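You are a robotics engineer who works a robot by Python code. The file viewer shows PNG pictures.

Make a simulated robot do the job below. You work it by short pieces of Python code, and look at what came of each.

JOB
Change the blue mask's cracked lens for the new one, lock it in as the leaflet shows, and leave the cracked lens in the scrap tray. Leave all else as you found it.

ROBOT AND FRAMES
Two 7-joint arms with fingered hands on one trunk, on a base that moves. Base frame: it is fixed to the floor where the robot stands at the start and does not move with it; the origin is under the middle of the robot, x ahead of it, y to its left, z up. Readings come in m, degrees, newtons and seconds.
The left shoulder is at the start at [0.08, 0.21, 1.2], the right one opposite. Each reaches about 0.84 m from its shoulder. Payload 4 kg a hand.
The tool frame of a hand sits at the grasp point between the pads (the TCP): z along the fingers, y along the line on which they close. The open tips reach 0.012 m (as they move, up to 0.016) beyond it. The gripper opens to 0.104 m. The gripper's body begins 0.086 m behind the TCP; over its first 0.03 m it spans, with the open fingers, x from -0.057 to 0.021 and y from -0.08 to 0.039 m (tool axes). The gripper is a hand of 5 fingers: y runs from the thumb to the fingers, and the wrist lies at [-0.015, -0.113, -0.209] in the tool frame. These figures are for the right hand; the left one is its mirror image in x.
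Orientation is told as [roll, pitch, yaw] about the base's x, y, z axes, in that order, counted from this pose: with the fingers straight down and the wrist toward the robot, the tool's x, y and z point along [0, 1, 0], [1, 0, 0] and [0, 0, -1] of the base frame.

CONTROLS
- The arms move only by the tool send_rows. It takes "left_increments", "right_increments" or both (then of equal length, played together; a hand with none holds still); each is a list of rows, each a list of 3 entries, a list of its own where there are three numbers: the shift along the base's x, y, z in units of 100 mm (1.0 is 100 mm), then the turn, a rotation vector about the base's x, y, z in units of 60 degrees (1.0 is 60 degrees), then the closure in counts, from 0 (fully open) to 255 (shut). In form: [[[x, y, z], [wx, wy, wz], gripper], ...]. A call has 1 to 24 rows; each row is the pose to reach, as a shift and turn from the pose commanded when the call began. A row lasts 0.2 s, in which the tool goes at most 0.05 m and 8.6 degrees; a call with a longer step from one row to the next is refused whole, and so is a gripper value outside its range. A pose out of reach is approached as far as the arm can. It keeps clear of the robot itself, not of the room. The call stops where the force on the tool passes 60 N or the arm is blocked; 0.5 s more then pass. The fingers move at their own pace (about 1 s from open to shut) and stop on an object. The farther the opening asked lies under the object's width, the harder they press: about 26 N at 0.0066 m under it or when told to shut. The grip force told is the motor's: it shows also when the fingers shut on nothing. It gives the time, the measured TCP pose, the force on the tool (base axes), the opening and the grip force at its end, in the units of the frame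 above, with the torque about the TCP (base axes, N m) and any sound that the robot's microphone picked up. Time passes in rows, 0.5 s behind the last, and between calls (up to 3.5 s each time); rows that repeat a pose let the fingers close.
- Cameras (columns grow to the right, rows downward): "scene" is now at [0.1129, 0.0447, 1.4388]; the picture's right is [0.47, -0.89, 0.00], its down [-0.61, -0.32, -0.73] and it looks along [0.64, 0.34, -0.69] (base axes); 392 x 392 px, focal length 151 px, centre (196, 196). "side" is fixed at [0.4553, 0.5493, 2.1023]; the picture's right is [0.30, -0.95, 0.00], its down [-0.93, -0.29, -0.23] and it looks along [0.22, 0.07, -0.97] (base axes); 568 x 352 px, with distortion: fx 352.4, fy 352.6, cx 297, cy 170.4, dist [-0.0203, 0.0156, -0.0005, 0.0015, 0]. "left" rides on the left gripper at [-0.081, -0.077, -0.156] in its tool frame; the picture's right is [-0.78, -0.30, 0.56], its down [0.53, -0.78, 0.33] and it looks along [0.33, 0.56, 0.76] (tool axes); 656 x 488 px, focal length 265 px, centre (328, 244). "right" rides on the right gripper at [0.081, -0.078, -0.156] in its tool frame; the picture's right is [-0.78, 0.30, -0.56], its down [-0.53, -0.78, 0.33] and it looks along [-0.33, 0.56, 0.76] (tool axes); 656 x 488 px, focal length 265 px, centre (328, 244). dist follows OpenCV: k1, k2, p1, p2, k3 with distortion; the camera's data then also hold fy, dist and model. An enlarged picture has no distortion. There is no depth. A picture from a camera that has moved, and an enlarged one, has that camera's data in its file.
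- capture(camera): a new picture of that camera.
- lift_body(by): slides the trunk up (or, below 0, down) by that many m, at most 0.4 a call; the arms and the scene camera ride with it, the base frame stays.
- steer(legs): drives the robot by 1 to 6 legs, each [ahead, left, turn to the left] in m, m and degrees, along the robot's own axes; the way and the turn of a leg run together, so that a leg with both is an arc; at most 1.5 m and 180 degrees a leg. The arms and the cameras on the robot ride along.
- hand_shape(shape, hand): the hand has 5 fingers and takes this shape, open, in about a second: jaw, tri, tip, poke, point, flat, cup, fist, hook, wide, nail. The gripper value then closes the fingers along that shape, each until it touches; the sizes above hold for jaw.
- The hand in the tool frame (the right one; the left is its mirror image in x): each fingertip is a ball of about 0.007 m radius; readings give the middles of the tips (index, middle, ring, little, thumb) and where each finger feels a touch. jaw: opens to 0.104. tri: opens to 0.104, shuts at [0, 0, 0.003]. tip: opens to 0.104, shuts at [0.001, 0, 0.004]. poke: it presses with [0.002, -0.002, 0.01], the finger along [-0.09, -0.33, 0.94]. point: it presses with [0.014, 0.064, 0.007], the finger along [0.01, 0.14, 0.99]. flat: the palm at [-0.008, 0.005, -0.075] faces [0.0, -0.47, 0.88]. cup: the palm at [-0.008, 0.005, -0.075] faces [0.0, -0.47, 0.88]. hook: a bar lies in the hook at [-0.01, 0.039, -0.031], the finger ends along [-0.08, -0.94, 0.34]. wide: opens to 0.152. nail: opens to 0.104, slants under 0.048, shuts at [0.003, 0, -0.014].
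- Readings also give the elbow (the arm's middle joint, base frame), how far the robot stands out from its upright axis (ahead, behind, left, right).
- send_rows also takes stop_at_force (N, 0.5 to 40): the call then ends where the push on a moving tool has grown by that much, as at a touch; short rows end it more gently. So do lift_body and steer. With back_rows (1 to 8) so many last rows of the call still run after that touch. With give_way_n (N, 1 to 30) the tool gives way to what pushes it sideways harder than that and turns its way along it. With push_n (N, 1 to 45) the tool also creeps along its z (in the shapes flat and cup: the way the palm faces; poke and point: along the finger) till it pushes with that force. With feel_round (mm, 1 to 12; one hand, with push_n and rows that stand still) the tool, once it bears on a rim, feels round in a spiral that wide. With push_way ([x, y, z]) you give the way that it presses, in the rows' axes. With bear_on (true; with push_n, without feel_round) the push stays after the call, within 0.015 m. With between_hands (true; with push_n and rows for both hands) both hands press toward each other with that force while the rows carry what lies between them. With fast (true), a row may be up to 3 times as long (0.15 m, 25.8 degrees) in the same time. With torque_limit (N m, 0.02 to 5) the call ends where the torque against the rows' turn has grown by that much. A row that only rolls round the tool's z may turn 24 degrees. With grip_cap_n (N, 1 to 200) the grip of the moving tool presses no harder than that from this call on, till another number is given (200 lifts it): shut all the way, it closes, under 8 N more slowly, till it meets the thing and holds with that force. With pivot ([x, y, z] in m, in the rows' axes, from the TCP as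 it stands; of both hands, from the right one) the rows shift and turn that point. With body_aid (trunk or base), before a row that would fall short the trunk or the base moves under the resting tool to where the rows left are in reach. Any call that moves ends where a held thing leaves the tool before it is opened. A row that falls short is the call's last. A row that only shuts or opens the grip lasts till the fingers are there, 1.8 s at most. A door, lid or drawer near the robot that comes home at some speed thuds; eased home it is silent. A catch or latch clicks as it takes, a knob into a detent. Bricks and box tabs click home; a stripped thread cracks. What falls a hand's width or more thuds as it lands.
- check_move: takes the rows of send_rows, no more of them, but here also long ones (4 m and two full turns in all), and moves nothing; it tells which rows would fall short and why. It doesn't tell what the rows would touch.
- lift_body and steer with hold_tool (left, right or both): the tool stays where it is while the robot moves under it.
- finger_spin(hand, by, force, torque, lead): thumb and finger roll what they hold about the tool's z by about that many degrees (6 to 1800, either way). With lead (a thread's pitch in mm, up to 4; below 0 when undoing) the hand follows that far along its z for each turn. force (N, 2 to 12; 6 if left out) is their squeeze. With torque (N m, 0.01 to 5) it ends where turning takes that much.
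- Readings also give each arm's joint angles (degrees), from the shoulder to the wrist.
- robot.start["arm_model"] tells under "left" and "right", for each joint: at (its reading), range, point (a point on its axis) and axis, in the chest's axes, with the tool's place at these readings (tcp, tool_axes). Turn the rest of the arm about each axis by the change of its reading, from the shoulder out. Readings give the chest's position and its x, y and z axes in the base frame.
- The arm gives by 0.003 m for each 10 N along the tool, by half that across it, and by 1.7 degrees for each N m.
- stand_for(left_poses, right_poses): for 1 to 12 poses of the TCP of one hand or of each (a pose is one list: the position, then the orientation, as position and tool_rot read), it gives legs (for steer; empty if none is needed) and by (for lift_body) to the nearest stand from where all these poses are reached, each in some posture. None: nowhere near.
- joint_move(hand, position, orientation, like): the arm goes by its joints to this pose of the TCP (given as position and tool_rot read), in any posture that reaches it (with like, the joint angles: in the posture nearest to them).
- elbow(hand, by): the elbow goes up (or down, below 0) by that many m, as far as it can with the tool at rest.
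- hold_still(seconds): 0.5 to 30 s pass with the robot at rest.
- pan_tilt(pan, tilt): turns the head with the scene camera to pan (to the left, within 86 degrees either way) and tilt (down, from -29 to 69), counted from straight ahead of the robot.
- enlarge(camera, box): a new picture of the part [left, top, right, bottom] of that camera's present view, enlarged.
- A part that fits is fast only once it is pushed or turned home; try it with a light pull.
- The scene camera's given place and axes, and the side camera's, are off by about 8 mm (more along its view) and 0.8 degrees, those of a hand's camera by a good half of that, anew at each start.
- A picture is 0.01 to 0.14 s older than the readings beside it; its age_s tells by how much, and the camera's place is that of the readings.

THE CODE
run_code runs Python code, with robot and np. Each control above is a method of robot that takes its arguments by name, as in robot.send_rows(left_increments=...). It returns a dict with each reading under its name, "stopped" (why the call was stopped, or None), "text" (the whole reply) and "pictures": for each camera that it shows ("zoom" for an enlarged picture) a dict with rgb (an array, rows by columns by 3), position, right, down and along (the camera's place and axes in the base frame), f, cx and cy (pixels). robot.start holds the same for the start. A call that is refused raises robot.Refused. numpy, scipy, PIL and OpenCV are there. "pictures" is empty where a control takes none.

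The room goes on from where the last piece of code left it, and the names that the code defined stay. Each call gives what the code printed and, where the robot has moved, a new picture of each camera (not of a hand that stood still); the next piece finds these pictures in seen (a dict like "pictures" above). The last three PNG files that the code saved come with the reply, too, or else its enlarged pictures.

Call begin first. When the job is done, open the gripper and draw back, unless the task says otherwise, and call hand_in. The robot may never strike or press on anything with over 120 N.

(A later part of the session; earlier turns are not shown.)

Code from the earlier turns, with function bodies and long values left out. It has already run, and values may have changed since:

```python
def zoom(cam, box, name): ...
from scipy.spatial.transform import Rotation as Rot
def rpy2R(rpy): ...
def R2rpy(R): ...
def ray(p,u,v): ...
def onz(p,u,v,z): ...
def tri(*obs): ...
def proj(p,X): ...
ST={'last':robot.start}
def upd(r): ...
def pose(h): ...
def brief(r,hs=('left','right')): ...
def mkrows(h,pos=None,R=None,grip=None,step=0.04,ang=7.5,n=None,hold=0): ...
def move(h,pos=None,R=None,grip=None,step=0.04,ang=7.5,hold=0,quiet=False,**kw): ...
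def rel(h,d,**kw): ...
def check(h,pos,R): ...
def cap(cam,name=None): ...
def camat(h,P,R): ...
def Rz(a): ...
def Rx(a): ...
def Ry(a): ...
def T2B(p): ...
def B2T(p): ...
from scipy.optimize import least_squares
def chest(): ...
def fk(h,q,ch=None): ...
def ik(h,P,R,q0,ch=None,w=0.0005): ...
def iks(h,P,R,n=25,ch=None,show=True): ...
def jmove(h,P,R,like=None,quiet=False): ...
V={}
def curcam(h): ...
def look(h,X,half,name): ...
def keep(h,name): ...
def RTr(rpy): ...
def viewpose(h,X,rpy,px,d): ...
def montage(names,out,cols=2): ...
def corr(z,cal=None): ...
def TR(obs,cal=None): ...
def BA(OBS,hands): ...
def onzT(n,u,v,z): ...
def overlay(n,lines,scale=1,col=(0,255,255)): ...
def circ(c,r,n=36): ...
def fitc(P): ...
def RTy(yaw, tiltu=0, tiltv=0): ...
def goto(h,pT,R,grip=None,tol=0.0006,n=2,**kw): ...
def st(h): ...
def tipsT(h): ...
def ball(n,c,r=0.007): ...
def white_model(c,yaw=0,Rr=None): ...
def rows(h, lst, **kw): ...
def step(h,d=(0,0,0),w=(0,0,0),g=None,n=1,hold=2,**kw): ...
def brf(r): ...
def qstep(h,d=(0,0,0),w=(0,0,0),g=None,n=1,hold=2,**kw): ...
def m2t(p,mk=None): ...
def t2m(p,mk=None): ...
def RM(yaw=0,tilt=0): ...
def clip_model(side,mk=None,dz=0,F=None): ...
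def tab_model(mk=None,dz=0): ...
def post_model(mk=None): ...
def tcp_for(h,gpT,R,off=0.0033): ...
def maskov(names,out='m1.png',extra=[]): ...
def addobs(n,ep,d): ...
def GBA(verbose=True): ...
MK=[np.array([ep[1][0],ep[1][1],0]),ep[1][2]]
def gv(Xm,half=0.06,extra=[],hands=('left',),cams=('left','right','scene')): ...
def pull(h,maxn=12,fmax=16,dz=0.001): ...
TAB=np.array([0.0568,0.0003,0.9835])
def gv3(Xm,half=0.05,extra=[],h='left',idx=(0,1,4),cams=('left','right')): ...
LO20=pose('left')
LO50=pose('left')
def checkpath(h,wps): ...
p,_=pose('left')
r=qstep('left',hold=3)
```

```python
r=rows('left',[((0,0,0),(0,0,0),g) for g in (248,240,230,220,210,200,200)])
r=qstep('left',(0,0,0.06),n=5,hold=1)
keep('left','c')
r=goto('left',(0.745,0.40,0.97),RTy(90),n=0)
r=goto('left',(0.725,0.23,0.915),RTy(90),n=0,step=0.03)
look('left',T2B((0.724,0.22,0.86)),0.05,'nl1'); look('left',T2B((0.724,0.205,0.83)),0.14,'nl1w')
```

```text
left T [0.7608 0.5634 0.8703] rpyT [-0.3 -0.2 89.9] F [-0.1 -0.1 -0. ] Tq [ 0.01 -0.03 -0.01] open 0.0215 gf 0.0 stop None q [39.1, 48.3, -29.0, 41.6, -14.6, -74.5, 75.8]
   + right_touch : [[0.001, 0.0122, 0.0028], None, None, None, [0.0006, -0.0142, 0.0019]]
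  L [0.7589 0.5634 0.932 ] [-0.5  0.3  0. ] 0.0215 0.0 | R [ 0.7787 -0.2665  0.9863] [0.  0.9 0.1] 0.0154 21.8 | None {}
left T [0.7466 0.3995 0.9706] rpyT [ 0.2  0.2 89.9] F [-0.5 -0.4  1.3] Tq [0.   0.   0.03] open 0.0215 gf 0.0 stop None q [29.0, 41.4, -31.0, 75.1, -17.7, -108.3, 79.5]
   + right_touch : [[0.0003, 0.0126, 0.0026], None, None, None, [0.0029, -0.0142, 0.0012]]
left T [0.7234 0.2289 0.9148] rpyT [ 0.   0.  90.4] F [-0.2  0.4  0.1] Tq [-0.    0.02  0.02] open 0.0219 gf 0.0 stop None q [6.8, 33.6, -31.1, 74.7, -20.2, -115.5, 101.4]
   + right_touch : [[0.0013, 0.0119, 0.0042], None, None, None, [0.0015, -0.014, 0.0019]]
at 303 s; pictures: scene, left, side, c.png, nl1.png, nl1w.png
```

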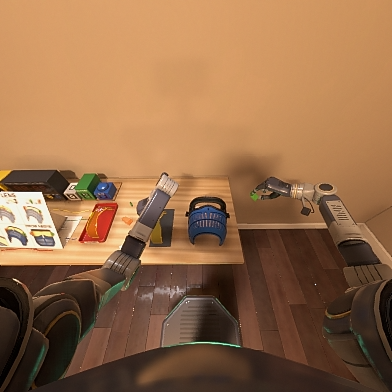

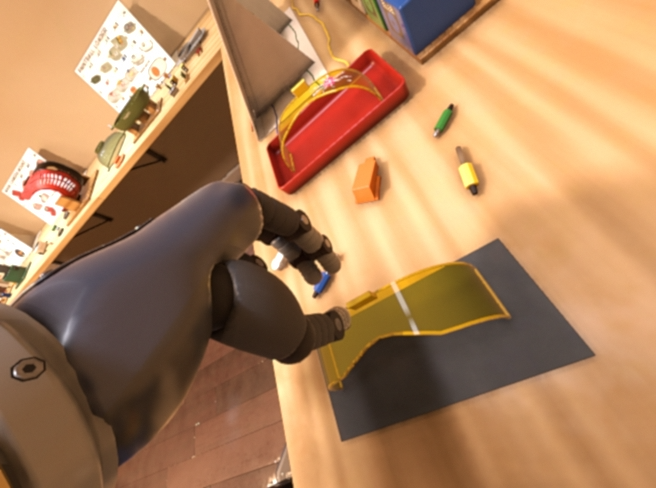

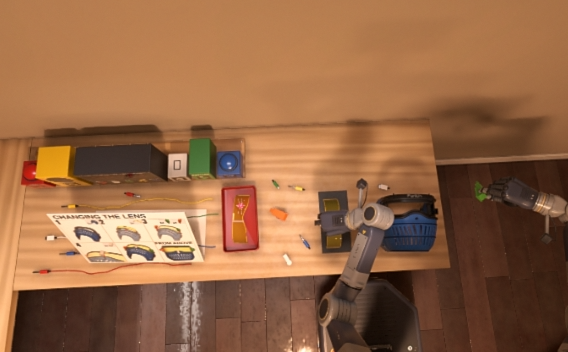

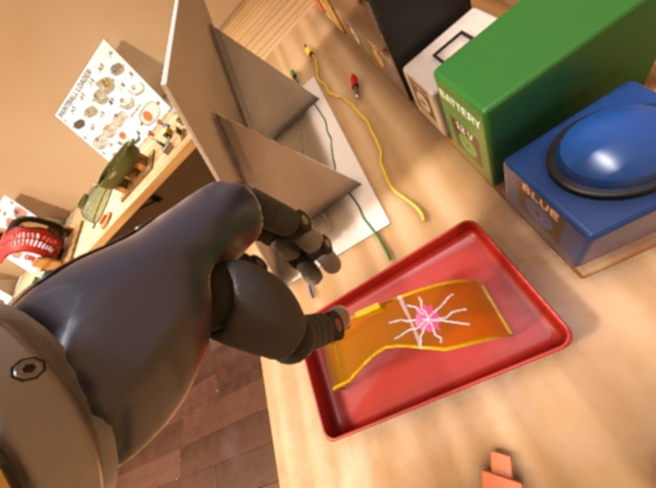

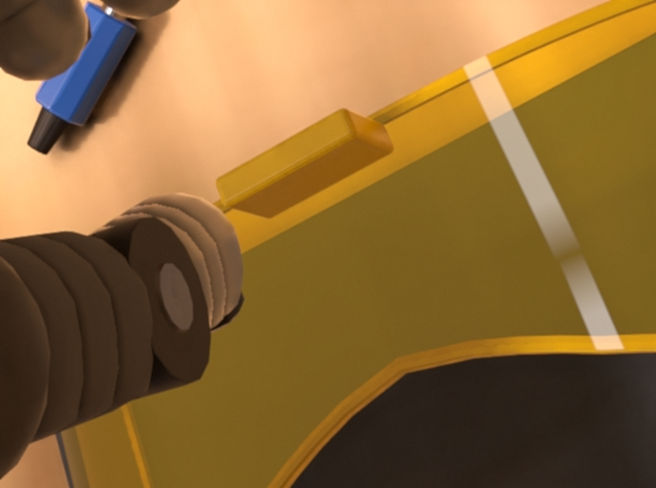

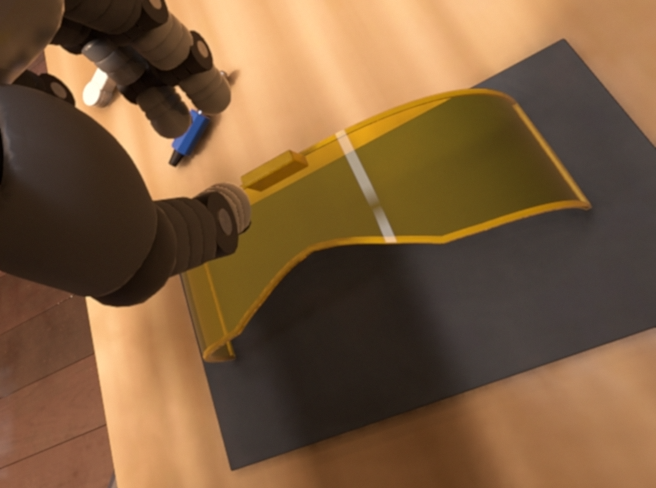

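```python
NT={'if':{'nl1':(355,137),'l3n':(329,309),'l2n':(261,269)},'of':{'nl1':(344,109),'l3n':(333,322),'l2n':(255,279)},'in':{'nl1':(222,199),'l3n':(418,312),'l2n':(322,307)},'on':{'nl1':(217,182),'l3n':(424,326),'l2n':(314,316)},
'notch':{'nl1':(402,367),'l1n':(318,256),'l2n':(345,234),'l3n':(357,234)},
'endfar_in':{'nl1w':(590,208),'l1n':(339,69),'l2n':(240,171)},'endnear_in':{'nl1w':(233,355),'l1n':(527,482),'l2n':(630,385)},'kinkfar':{'nl1w':(443,240),'l1n':(311,133),'l2n':(277,155),'l3n':(228,207)},'kinknear':{'l1n':(408,357),'l2n':(488,263),'l3n':(498,188)}}
for k,o in NT.items():
    X,e=TR(o); print(k,B2T(X),e,onzT('nl1',*o['nl1'],B2T(X)[2]) if 'nl1' in o else '')
print(B2T(ST['last']['left_elbow']))
```

```text
if [0.7354 0.2305 0.869 ] [0.0002, 0.0008, 0.0007] [0.7354 0.2303 0.869 ]
of [0.7352 0.2347 0.8689] [0.0003, 0.0007, 0.0005] [0.7355 0.2348 0.8689]
in [0.7111 0.2311 0.8679] [0.0013, 0.0002, 0.0014] [0.7116 0.2324 0.8679]
on [0.7111 0.2348 0.8672] [0.0007, 0.0001, 0.0007] [0.7114 0.2354 0.8672]
notch [0.7238 0.2022 0.856 ] [0.0001, 0.0007, 0.0006, 0.001] [0.7238 0.202  0.856 ]
endfar_in [0.8129 0.1861 0.7861] [0.0002, 0.0004, 0.0003] 
endnear_in [0.6349 0.1875 0.7854] [0.001, 0.0009, 0.0007] 
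kinkfar [0.7674 0.1871 0.8517] [0.0, 0.0013, 0.0011, 0.0016] 
kinknear [0.6808 0.1869 0.8505] [0.0009, 0.0009, 0.0009] 
[0.4456 0.2412 1.0343]
at 303 s; pictures: none, as the robot has not moved
```

```python
NTAB=np.array([0.7235,0.233,0.869])
r=goto('left',(0.7235,0.233,0.885),RTy(89.6),n=0,step=0.01,grip=208)
r=goto('left',(0.7235,0.233,0.869),RTy(89.6),n=0,step=0.004,stop_at_force=2.5)
ntab=[[NTAB+np.array(d) for d in [(0.012,0.0022,0),(0.012,-0.0022,0),(-0.012,-0.0022,0),(-0.012,0.0022,0),(0.012,0.0022,0)]]]
gv3(NTAB,half=0.04,extra=ntab,cams=('left','scene'))
print(tipsT('left'))
```

```text
left T [0.7227 0.2345 0.8846] rpyT [-0.2 -0.2 89.3] F [-0.5  0.3  0.1] Tq [-0.   -0.01  0.03] open 0.019 gf 0.0 stop None q [7.6, 30.9, -31.4, 72.3, -21.0, -109.9, 102.4]
   + right_touch : [[-0.0006, 0.0115, 0.0037], None, None, None, [-0.0003, -0.0139, 0.0022]]
left T [0.7251 0.2318 0.8675] rpyT [ 0.2  0.3 89.7] F [-0.1 -0.4 -0.3] Tq [-0.02 -0.02 -0.01] open 0.019 gf 0.0 stop None q [6.8, 30.8, -30.8, 69.3, -20.3, -107.8, 103.9]
   + right_touch : [[0.0, 0.0124, 0.0039], None, None, None, [0.0014, -0.0142, 0.0025]]
[array([0.7344, 0.2468, 0.8636]), array([0.7161, 0.2483, 0.8635]), array([0.7002, 0.2255, 0.9226]), array([0.6895, 0.2246, 0.929 ]), array([0.7243, 0.2143, 0.8652])]
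at 306 s; pictures: scene, left, side, a.png, b.png, m1.png
```

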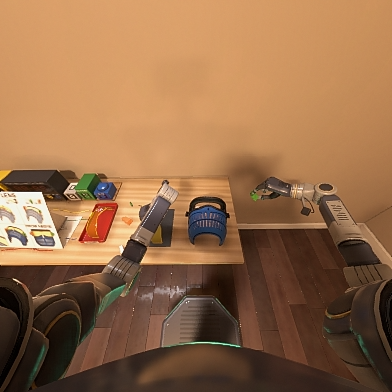

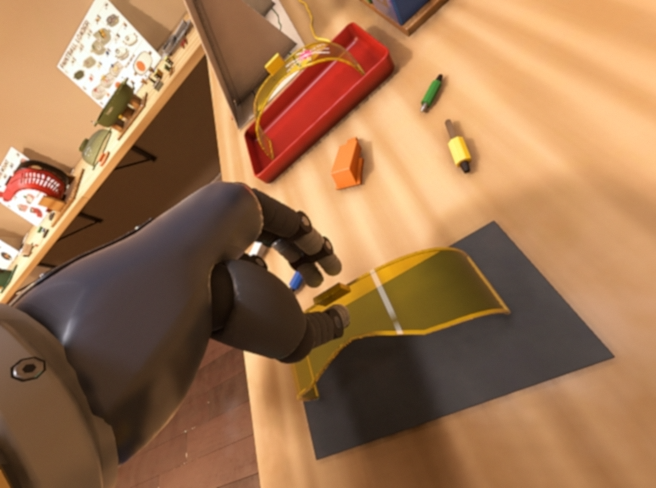

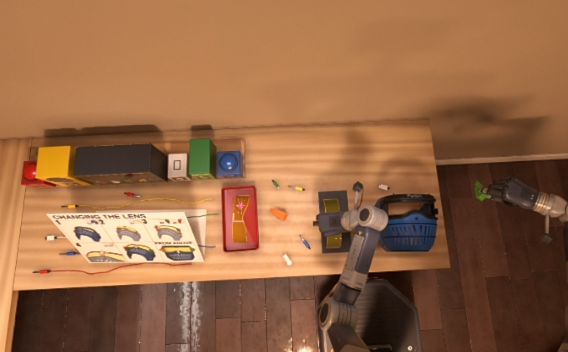

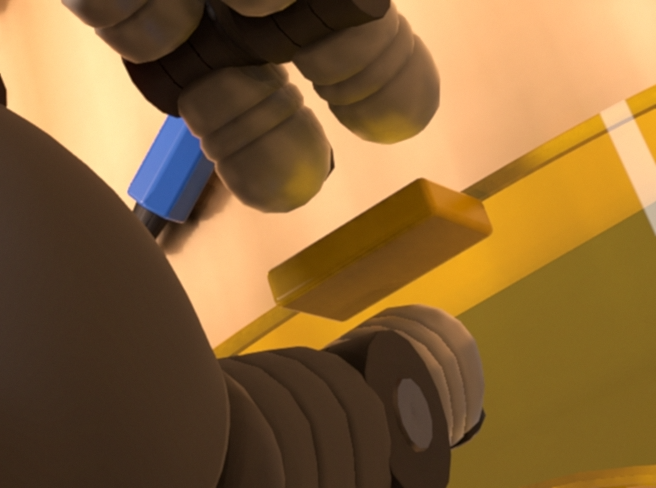

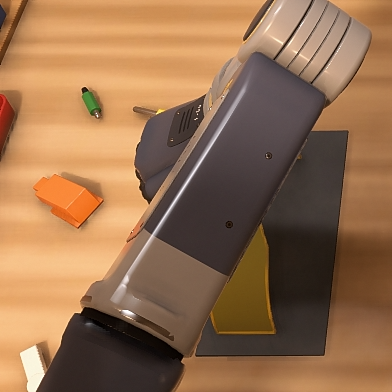

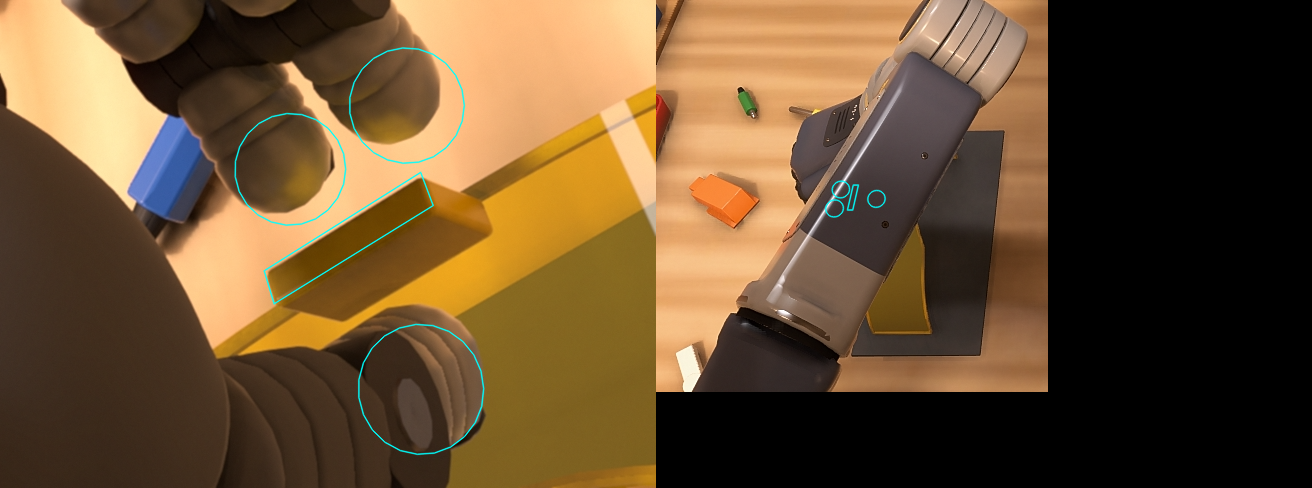

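```python
r=qstep('left',(-0.0007,0.0008,0.0003),hold=2)
keep('left','nl_pre')
r=qstep('left',g=255,grip_cap_n=5,hold=3); print(r.get('left_touch'))
r=qstep('left',g=255,grip_cap_n=10,hold=3); print(r.get('left_touch'),r['left_fingertips'])
keep('left','nl_g')
r=qstep('left',(0,0,0.015),n=5,hold=3); print(r.get('left_touch'),r['left_fingertips'])
keep('left','nl_l')
look('left',pose('left')[0],0.035,'a')
montage(['nl_pre','nl_g','nl_l','a'],'m1.png')
```

```text
L [0.7242 0.2347 0.8691] [0.  0.4 0. ] 0.019 0.0 | R [ 0.7789 -0.2682  0.9862] [ 0.1  0.3 -0.6] 0.0155 22.2 | None {}
  L [0.7242 0.2346 0.8691] [ 0.  -0.1  0.1] 0.0 5.1 | R [ 0.779  -0.2682  0.9862] [-0.   0.1 -0. ] 0.0151 22.2 | None {}
[[-0.009, 0.0009, 0.005], [0.0084, 0.0012, 0.0045], None, None, [-0.0001, -0.004, 0.0025]]
  L [0.7243 0.2345 0.8691] [-0.3 -0.  -0. ] 0.0 10.1 | R [ 0.779  -0.2682  0.9862] [-0.1  0.  -0.1] 0.0151 21.6 | None {}
[[-0.0074, 0.002, 0.0049], [0.0092, 0.001, 0.0047], None, None, [0.0003, -0.0039, 0.0036]] [[-0.0083, 0.0072, 0.0044], [0.0088, 0.0071, 0.0038], [0.0263, -0.0039, -0.0648], [0.0369, -0.0054, -0.0698], [-0.0008, -0.0094, 0.0031]]
  L [0.7245 0.2359 0.8839] [-0.3  0.3 -0.5] 0.0 10.5 | R [ 0.779  -0.2682  0.9862] [-0.   0.1 -0.2] 0.0144 22.0 | None {}
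[[-0.008, 0.0003, 0.0043], [0.0091, 0.0003, 0.0037], None, None, [-0.0004, -0.0043, 0.0031]] [[-0.0083, 0.0072, 0.0044], [0.0088, 0.0071, 0.0038], [0.0263, -0.0039, -0.0648], [0.0369, -0.0054, -0.0698], [-0.0008, -0.0094, 0.0031]]
at 312 s; pictures: scene, left, side, nl_l.png, a.png, m1.png
```

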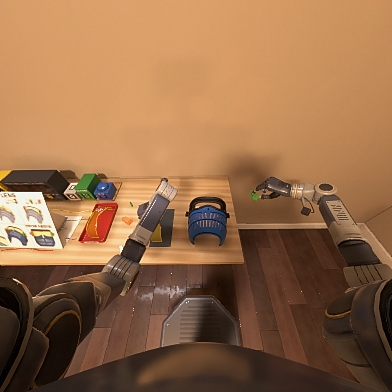

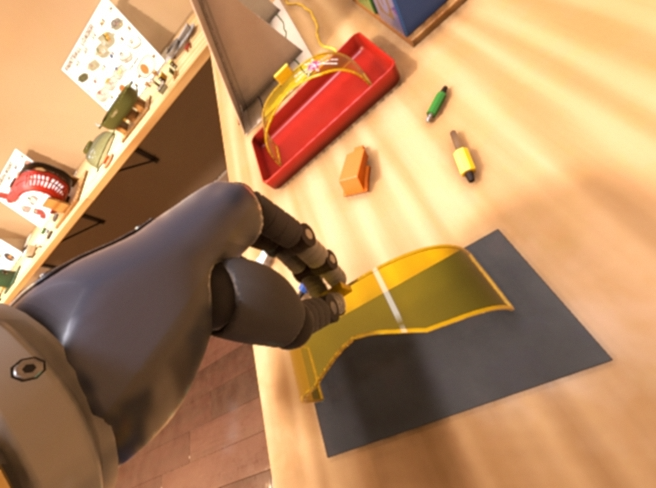

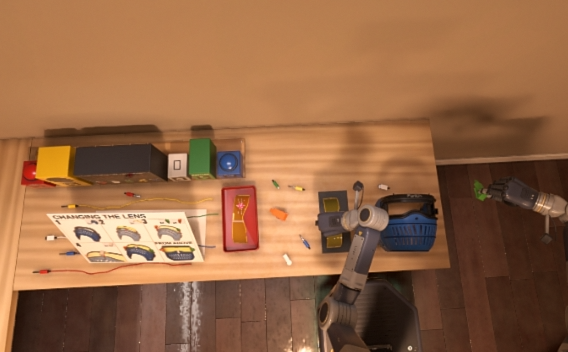

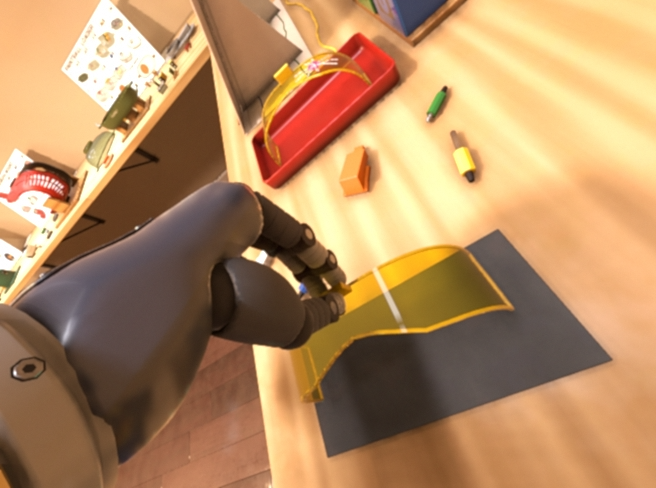

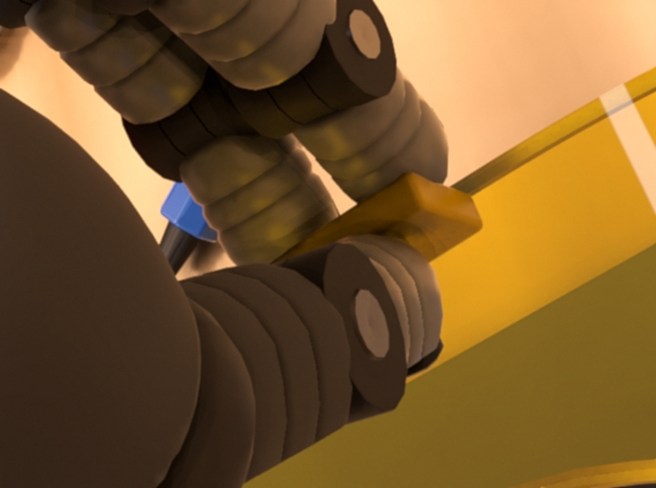

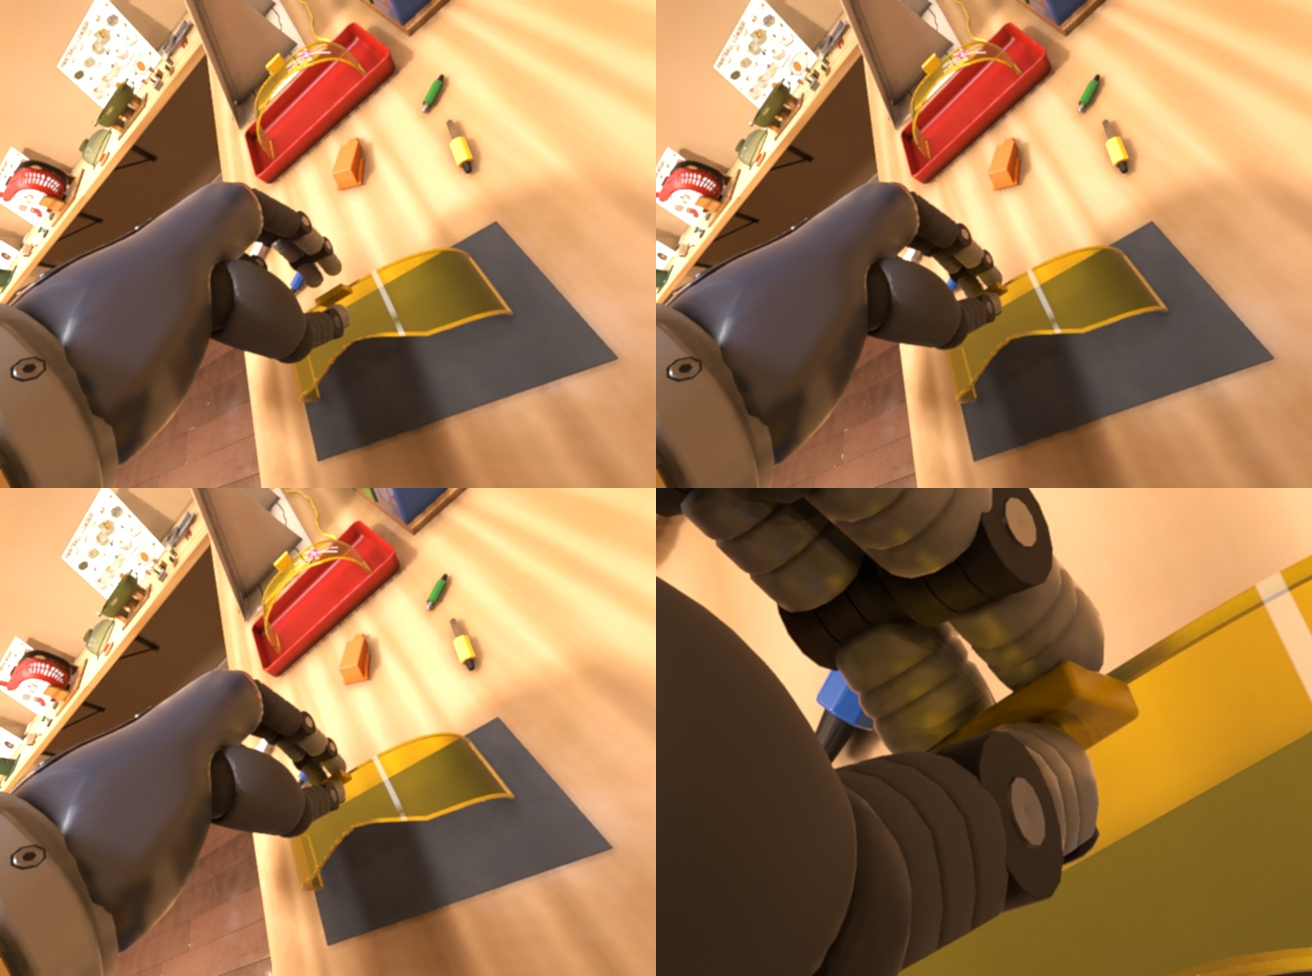

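```python
r=goto('left',(0.735,0.235,0.97),RTy(80),n=0,step=0.02,ang=4)
if not r['stopped']: r=goto('left',(0.76,0.17,1.09),RTy(35),n=0,step=0.025,ang=4)
if not r['stopped']: r=goto('left',m2t(TAB+[0,0,0.11]),RM(0,0),n=0,step=0.025,ang=4)
if not r['stopped']: r=goto('left',m2t(TAB+[0,0,0.051]),RM(0,0),n=0,step=0.01,stop_at_force=3)
look('right',T2B(m2t((0.035,-0.03,0.95))),0.11,'ln50_r'); look('left',T2B(m2t((0.035,-0.02,0.99))),0.12,'ln50_l')
montage(['lo50_r','lo50_l','ln50_r','ln50_l'],'m1.png'); print(B2T(LO50[0])); st('right')
```

```text
left T [0.7354 0.2336 0.9685] rpyT [-0.2 -0.1 80.1] F [-0.4 -0.5 -0.8] Tq [-0.    0.02 -0.05] open 0.0 gf 9.9 stop None q [1.3, 34.3, -19.4, 82.8, -29.1, -115.4, 82.1]
   + left_touch : [[-0.0085, 0.0015, 0.0038], [0.0086, 0.001, 0.0041], None, None, [-0.0002, -0.0044, 0.0036]]
   + right_touch : [[0.0013, 0.0121, 0.0044], None, None, None, [0.0044, -0.0144, 0.0022]]
left T [0.7609 0.1697 1.092 ] rpyT [ 0.1 -0.2 35.1] F [ 0.6  0.3 -1.3] Tq [ 0.03 -0.02  0.03] open 0.0003 gf 9.4 stop None q [2.2, 45.0, -22.8, 96.8, -14.3, -114.9, 43.9]
   + left_touch : [[-0.0093, 0.0024, 0.0043], [0.0094, 0.0008, 0.0044], None, None, [0.0002, -0.0039, 0.0027]]
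   + right_touch : [[0.0027, 0.0123, 0.0041], None, None, None, [0.0005, -0.0137, 0.0025]]
left T [ 0.7649 -0.047   1.092 ] rpyT [ 0.1  0.4 -3.1] F [-1.   0.4 -0.5] Tq [-0.02 -0.03  0.02] open 0.0002 gf 9.6 stop None q [-16.1, 53.3, -27.3, 82.9, 1.0, -101.7, 36.5]
   + left_touch : [[-0.0087, 0.0016, 0.0041], [0.0101, 0.0006, 0.0035], None, None, [-0.0003, -0.0041, 0.0031]]
   + right_touch : [[0.0009, 0.013, 0.0032], None, None, None, [0.0031, -0.0139, 0.002]]
left T [ 0.7649 -0.0474  1.0355] rpyT [ 0.  0. -3.] F [-0.3 -0.7 -0.2] Tq [-0.02  0.02  0.02] open 0.0002 gf 9.6 stop None q [-15.2, 45.6, -29.0, 82.3, -2.0, -93.8, 38.1]
   + left_touch : [[-0.0098, 0.0008, 0.0042], [0.01, 0.0009, 0.0041], None, None, [-0.0005, -0.0034, 0.0035]]
   + right_touch : [[0.0016, 0.0122, 0.004], None, None, None, [0.0005, -0.0141, 0.0019]]
[ 0.7671 -0.0477  1.0346]
right T [ 0.7791 -0.2684  0.9862] rpyT [  0.4 -35.1  61.4] F [ 0.2  0.6 -0.2] Tq [ 0.03 -0.   -0.01] open 0.0145 gf 21.5 stop None q [62.1, 51.7, -67.3, 58.0, 119.1, -71.7, -88.4]
   + left_touch : [[-0.0098, 0.0008, 0.0042], [0.01, 0.0009, 0.0041], None, None, [-0.0005, -0.0034, 0.0035]]
   + right_touch : [[0.0016, 0.0122, 0.004], None, None, None, [0.0005, -0.0141, 0.0019]]
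at 322 s; pictures: scene, left, side, ln50_r.png, ln50_l.png, m1.png
```

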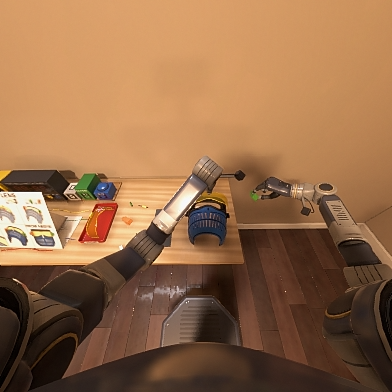

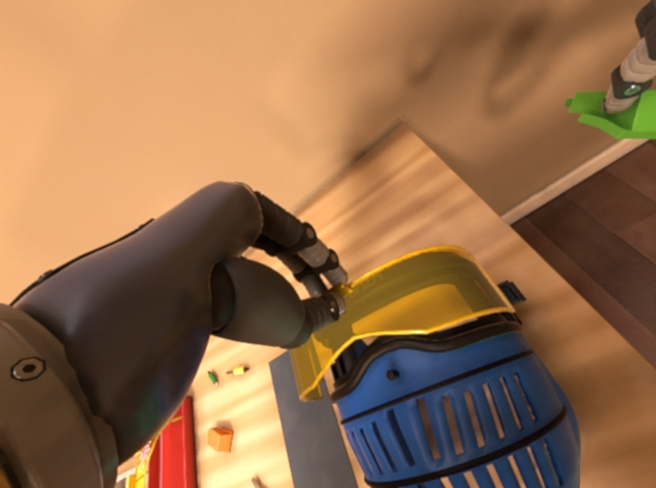

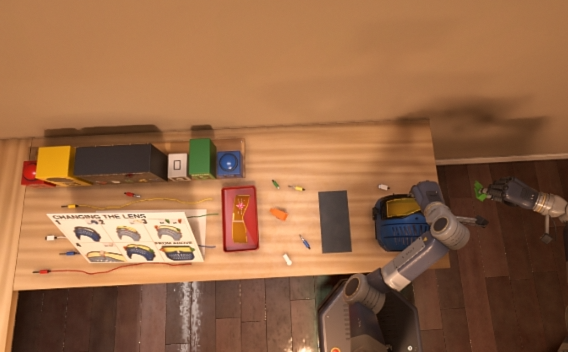

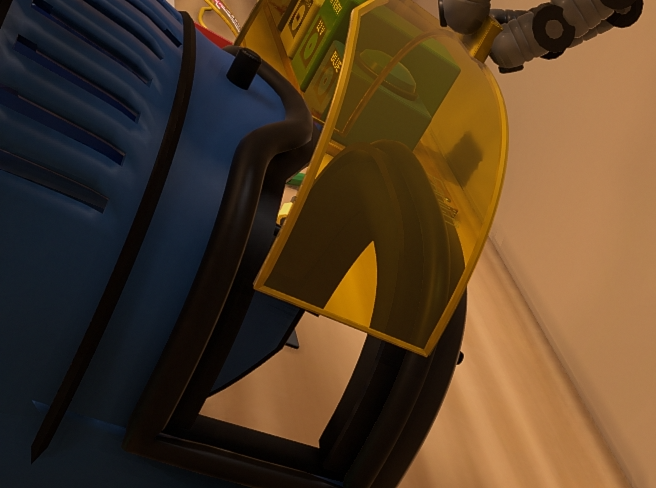

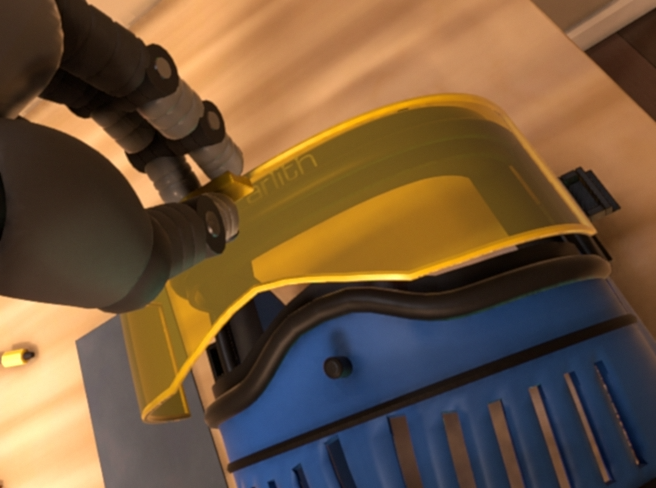

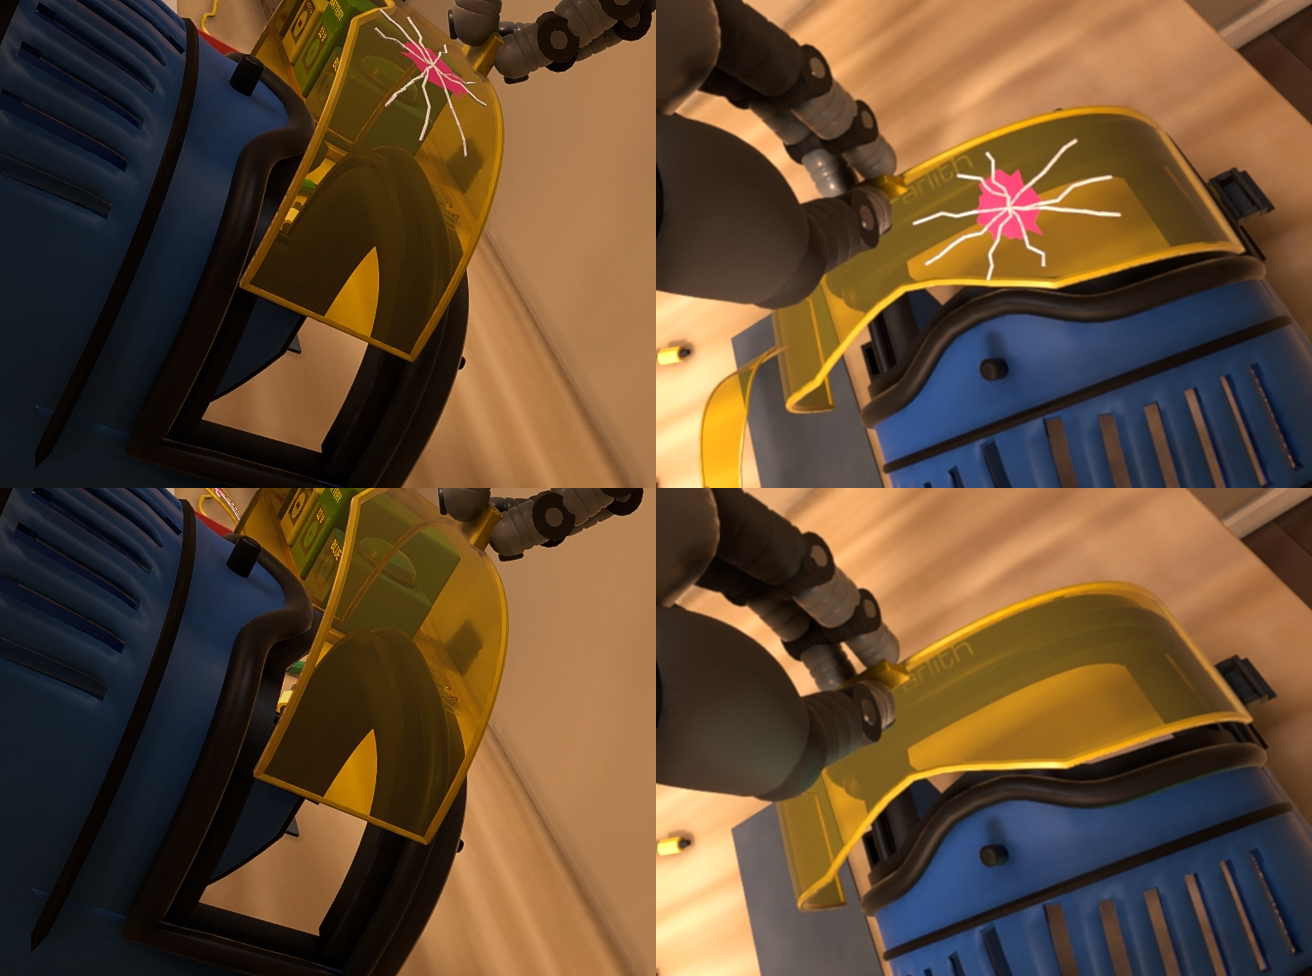

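```python
for k,o in {'seated L far':{'sk1':(342,32),'sk2':(218,127)},'seated L near':{'sk1':(565,288),'sk2':(523,123),'l3o':(541,209),'l2o':(545,278)}}.items():
    if k=='seated L near':
        X,e=TR({n:o[n] for n in ('sk1','sk2')}); print(k,t2m(B2T(X)),e)
    else:
        X,e=TR(o); print(k,t2m(B2T(X)),e)
LP=dict(notch=(-0.0308,0,-0.013),kR=(-0.046,-0.0433,-0.018),kL=(-0.046,0.0433,-0.018),nR=(-0.0465,-0.0905,-0.0835),fR=(0.004,-0.0905,-0.0835),nL=(-0.0465,0.0905,-0.0835),fL=(0.004,0.0905,-0.0835),tfr=(0.0022,-0.012,0),tnr=(-0.0022,-0.012,0))
def fitpose(model,obs,x0,prior=None):
    def res(x):
        Rr=Rot.from_rotvec(x[3:]).as_matrix(); out=[]
        for n,d in obs.items():
            z=corr(V[n])
            for k,uv in d.items():
                o,dd=ray(z,*uv); q=T2B(m2t(x[:3]+Rr@np.array(model[k])))-o; out+=list(q-dd*(dd@q))
        return np.array(out)*1000
    s=least_squares(res,np.r_[x0,0,0,0],x_scale=0.01)
    e=np.linalg.norm(s.fun.reshape(-1,3),axis=1)
    print('pos(m frame)',s.x[:3],'rot deg',np.degrees(s.x[3:]).round(2),'res',e.round(1))
    return s.x
xo=fitpose(LP,{'lo50_r':dict(nR=(240,287),fR=(413,361),kR=(355,17),notch=(388,9)),'lo50_l':dict(nR=(588,251),kR=(401,285),notch=(247,286),nL=(177,407))},TAB+[0,0,0.05])
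xn=fitpose(LP,{'ln50_r':dict(nR=(254,288),fR=(428,356),kR=(352,8),tfr=(502,25)),'ln50_l':dict(nR=(596,233),kR=(410,277),notch=(257,288),nL=(190,415),tfr=(228,171))},TAB+[0,0,0.05])
for n,uv in [('lo50_r',(251,60)),('ln50_r',(248,55)),('lo50_l',(333,370)),('ln50_l',(333,367))]:
    print(n,proj(corr(V[n]),T2B(m2t((0,0,0.9822)))),uv)
```

```text
seated L far [0.0601 0.0902 0.9008] [0.0001, 0.0001]
seated L near [0.0095 0.091  0.9015] [0.0, 0.0]
pos(m frame) [0.0571 0.0002 1.0327] rot deg [-0.62  1.21 -2.52] res [1.1 0.3 2.3 1.4 0.7 0.5 0.8 0.2]
pos(m frame) [ 0.0547 -0.0015  1.0356] rot deg [-1.37 -0.68 -0.31] res [1.7 1.5 2.  2.6 1.4 1.9 1.5 1.1 1.2]
lo50_r [256.9597  62.4036] (251, 60)
ln50_r [254.9307  56.0415] (248, 55)
lo50_l [333.2012 367.464 ] (333, 370)
ln50_l [335.6038 371.3308] (333, 367)
at 322 s; pictures: none, as the robot has not moved
```

```python
r=qstep('left',(0.0008,0.0005,0),w=(1.0,0.4,0),hold=1)
r=qstep('left',(0,0,-0.031),n=10,hold=2,stop_at_force=2)
look('right',T2B(m2t((0.035,-0.03,0.95))),0.11,'ln20_r'); look('left',T2B(m2t((0.035,-0.02,0.96))),0.12,'ln20_l')
montage(['lo20_r','lo20_l','ln20_r','ln20_l'],'m1.png'); print(B2T(LO20[0]))
```

```text
L [ 0.7653 -0.047   1.0354] [ 0.3  0.7 -0.8] 0.0002 10.1 | R [ 0.7791 -0.2684  0.9861] [ 0.3 -0.3 -0.2] 0.0145 22.3 | None {}
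  L [ 0.7649 -0.0475  1.005 ] [ 0.1 -0.6 -0.2] 0.0001 10.5 | R [ 0.7791 -0.2684  0.9861] [ 0.4 -0.1 -0.2] 0.0145 21.7 | None {}
[ 0.7665 -0.0487  1.0042]
at 325 s; pictures: scene, left, side, ln20_r.png, ln20_l.png, m1.png
```

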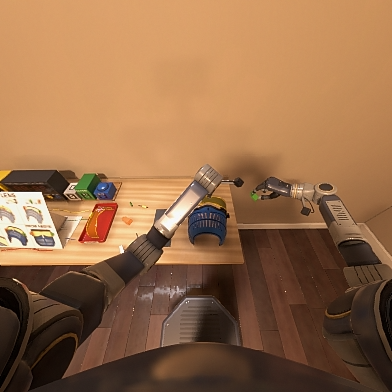

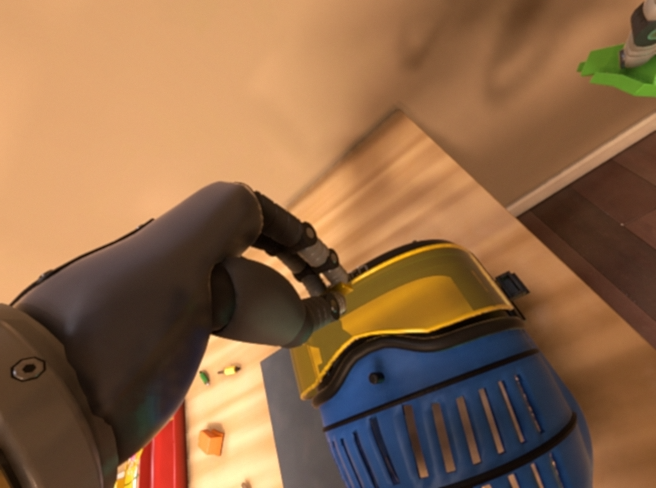

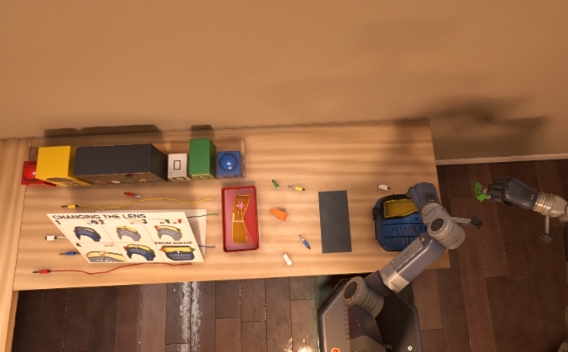

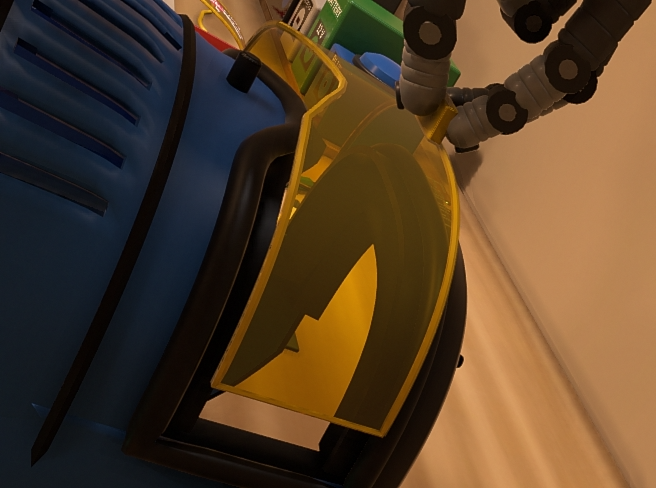

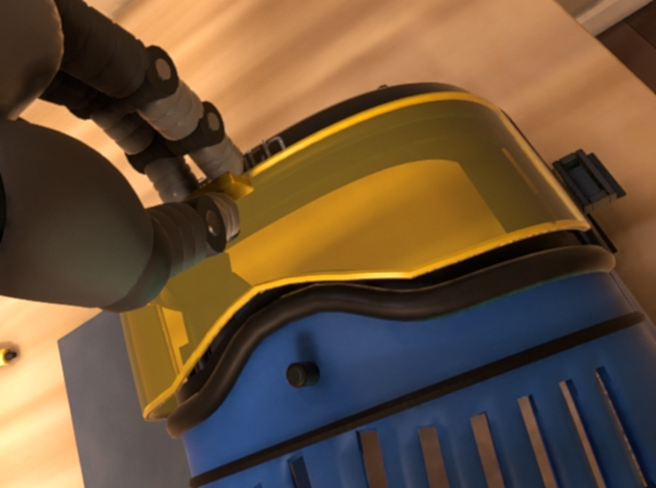

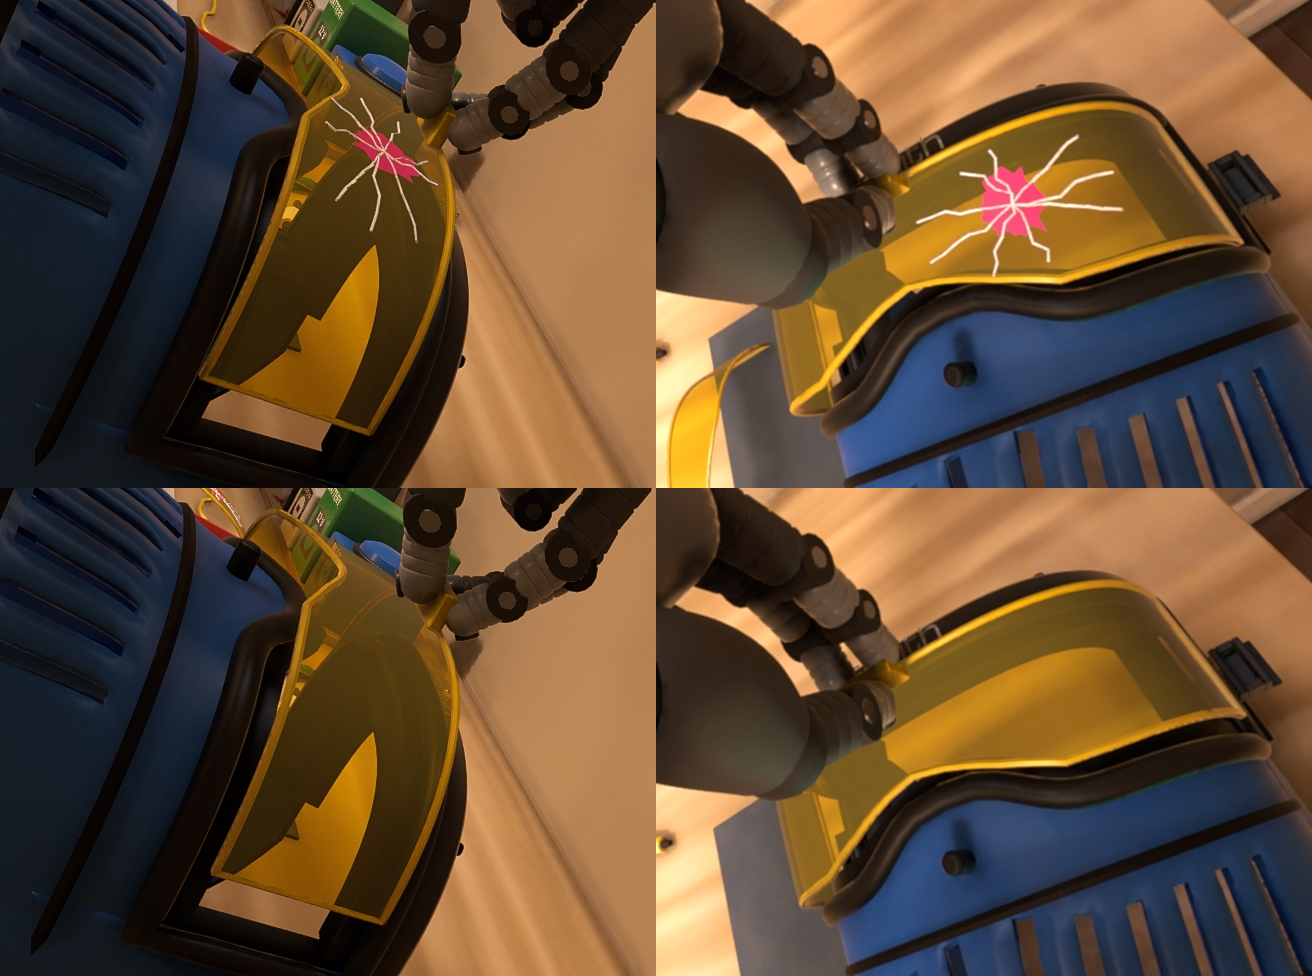

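```python
def onplane(n,uv,axis,val):
    o,d=ray(corr(V[n]),*uv); o=t2m(B2T(o)); d=Rz(MK[1]).T@B2T(d); return o+d*(val-o[axis])/d[axis]
for n,pts in [('ln20_r',[(211,387),(386,437)]),('lo20_r',[(201,376),(373,435)]),('lo6_r',[(177,414),(347,467)])]:
    print(n,[onplane(n,uv,1,-0.0905) for uv in pts])
print('frame outer corner near',onplane('ln20_r',(126,449),1,-0.094),onplane('lo20_r',(128,450),1,-0.094),'post',onplane('ln20_r',(248,57),1,0))
xn=fitpose(LP,{'ln20_r':dict(nR=(211,387),fR=(386,437),kR=(305,116),notch=(345,88),tfr=(459,110)),'ln20_l':dict(nR=(589,227),kR=(410,276),notch=(257,288),nL=(175,412),tfr=(227,171))},TAB+[0,0,0.02])
```

```text
ln20_r [array([ 0.0117, -0.0905,  0.9177]), array([ 0.0633, -0.0905,  0.92  ])]
lo20_r [array([ 0.0077, -0.0905,  0.9201]), array([ 0.0589, -0.0905,  0.9192])]
lo6_r [array([ 0.0072, -0.0905,  0.9056]), array([ 0.0577, -0.0905,  0.9045])]
frame outer corner near [ 0.0001 -0.094   0.8921] [ 0.0002 -0.094   0.8918] post [-0.0019  0.      0.9817]
pos(m frame) [ 0.0546 -0.0028  1.0062] rot deg [ 1.43 -2.32  0.07] res [0.5 0.7 1.5 2.4 0.9 1.2 0.3 0.4 1.4 0.8]
at 325 s; pictures: none, as the robot has not moved
```

```python
def lens_lines(x):
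    Rr=Rot.from_rotvec(x[3:]).as_matrix(); f=lambda k:m2t(x[:3]+Rr@np.array(LP[k]))
    return [[f('nR'),f('fR')],[f('nL'),f('fL')],[f('kR'),f('notch'),f('kL')]]
def sock_model(s,mk=None):
    f=lambda x,y:m2t((x,s*y,0.8838),mk)
    return [[f(0.0252,0.0972),f(0.0456,0.0972),f(0.0456,0.1097),f(0.0252,0.1097),f(0.0252,0.0972)],[f(0.0276,0.1002),f(0.0433,0.1002),f(0.0433,0.1066),f(0.0276,0.1066),f(0.0276,0.1002)]]
def lensviews(dz,out='m1.png'):
    look('left',T2B(m2t((0.03,-0.085,0.91+dz/2))),0.055,'a'); look('left',T2B(m2t((0.015,0.06,0.94+dz/2))),0.055,'b')
    look('right',T2B(m2t((0.035,-0.095,0.90+dz/2))),0.055,'c'); look('left',T2B(m2t((0.015,-0.015,0.97+dz/2))),0.055,'d')
    ex=lens_lines(np.r_[TAB+[0,0,dz],0,0,0])+sock_model(1)+sock_model(-1)+post_model()
    montage([overlay(n,ex) for n in 'abcd'],out)
lensviews(0.0215)
```

```text
at 325 s; pictures: c.png, d.png, m1.png
```

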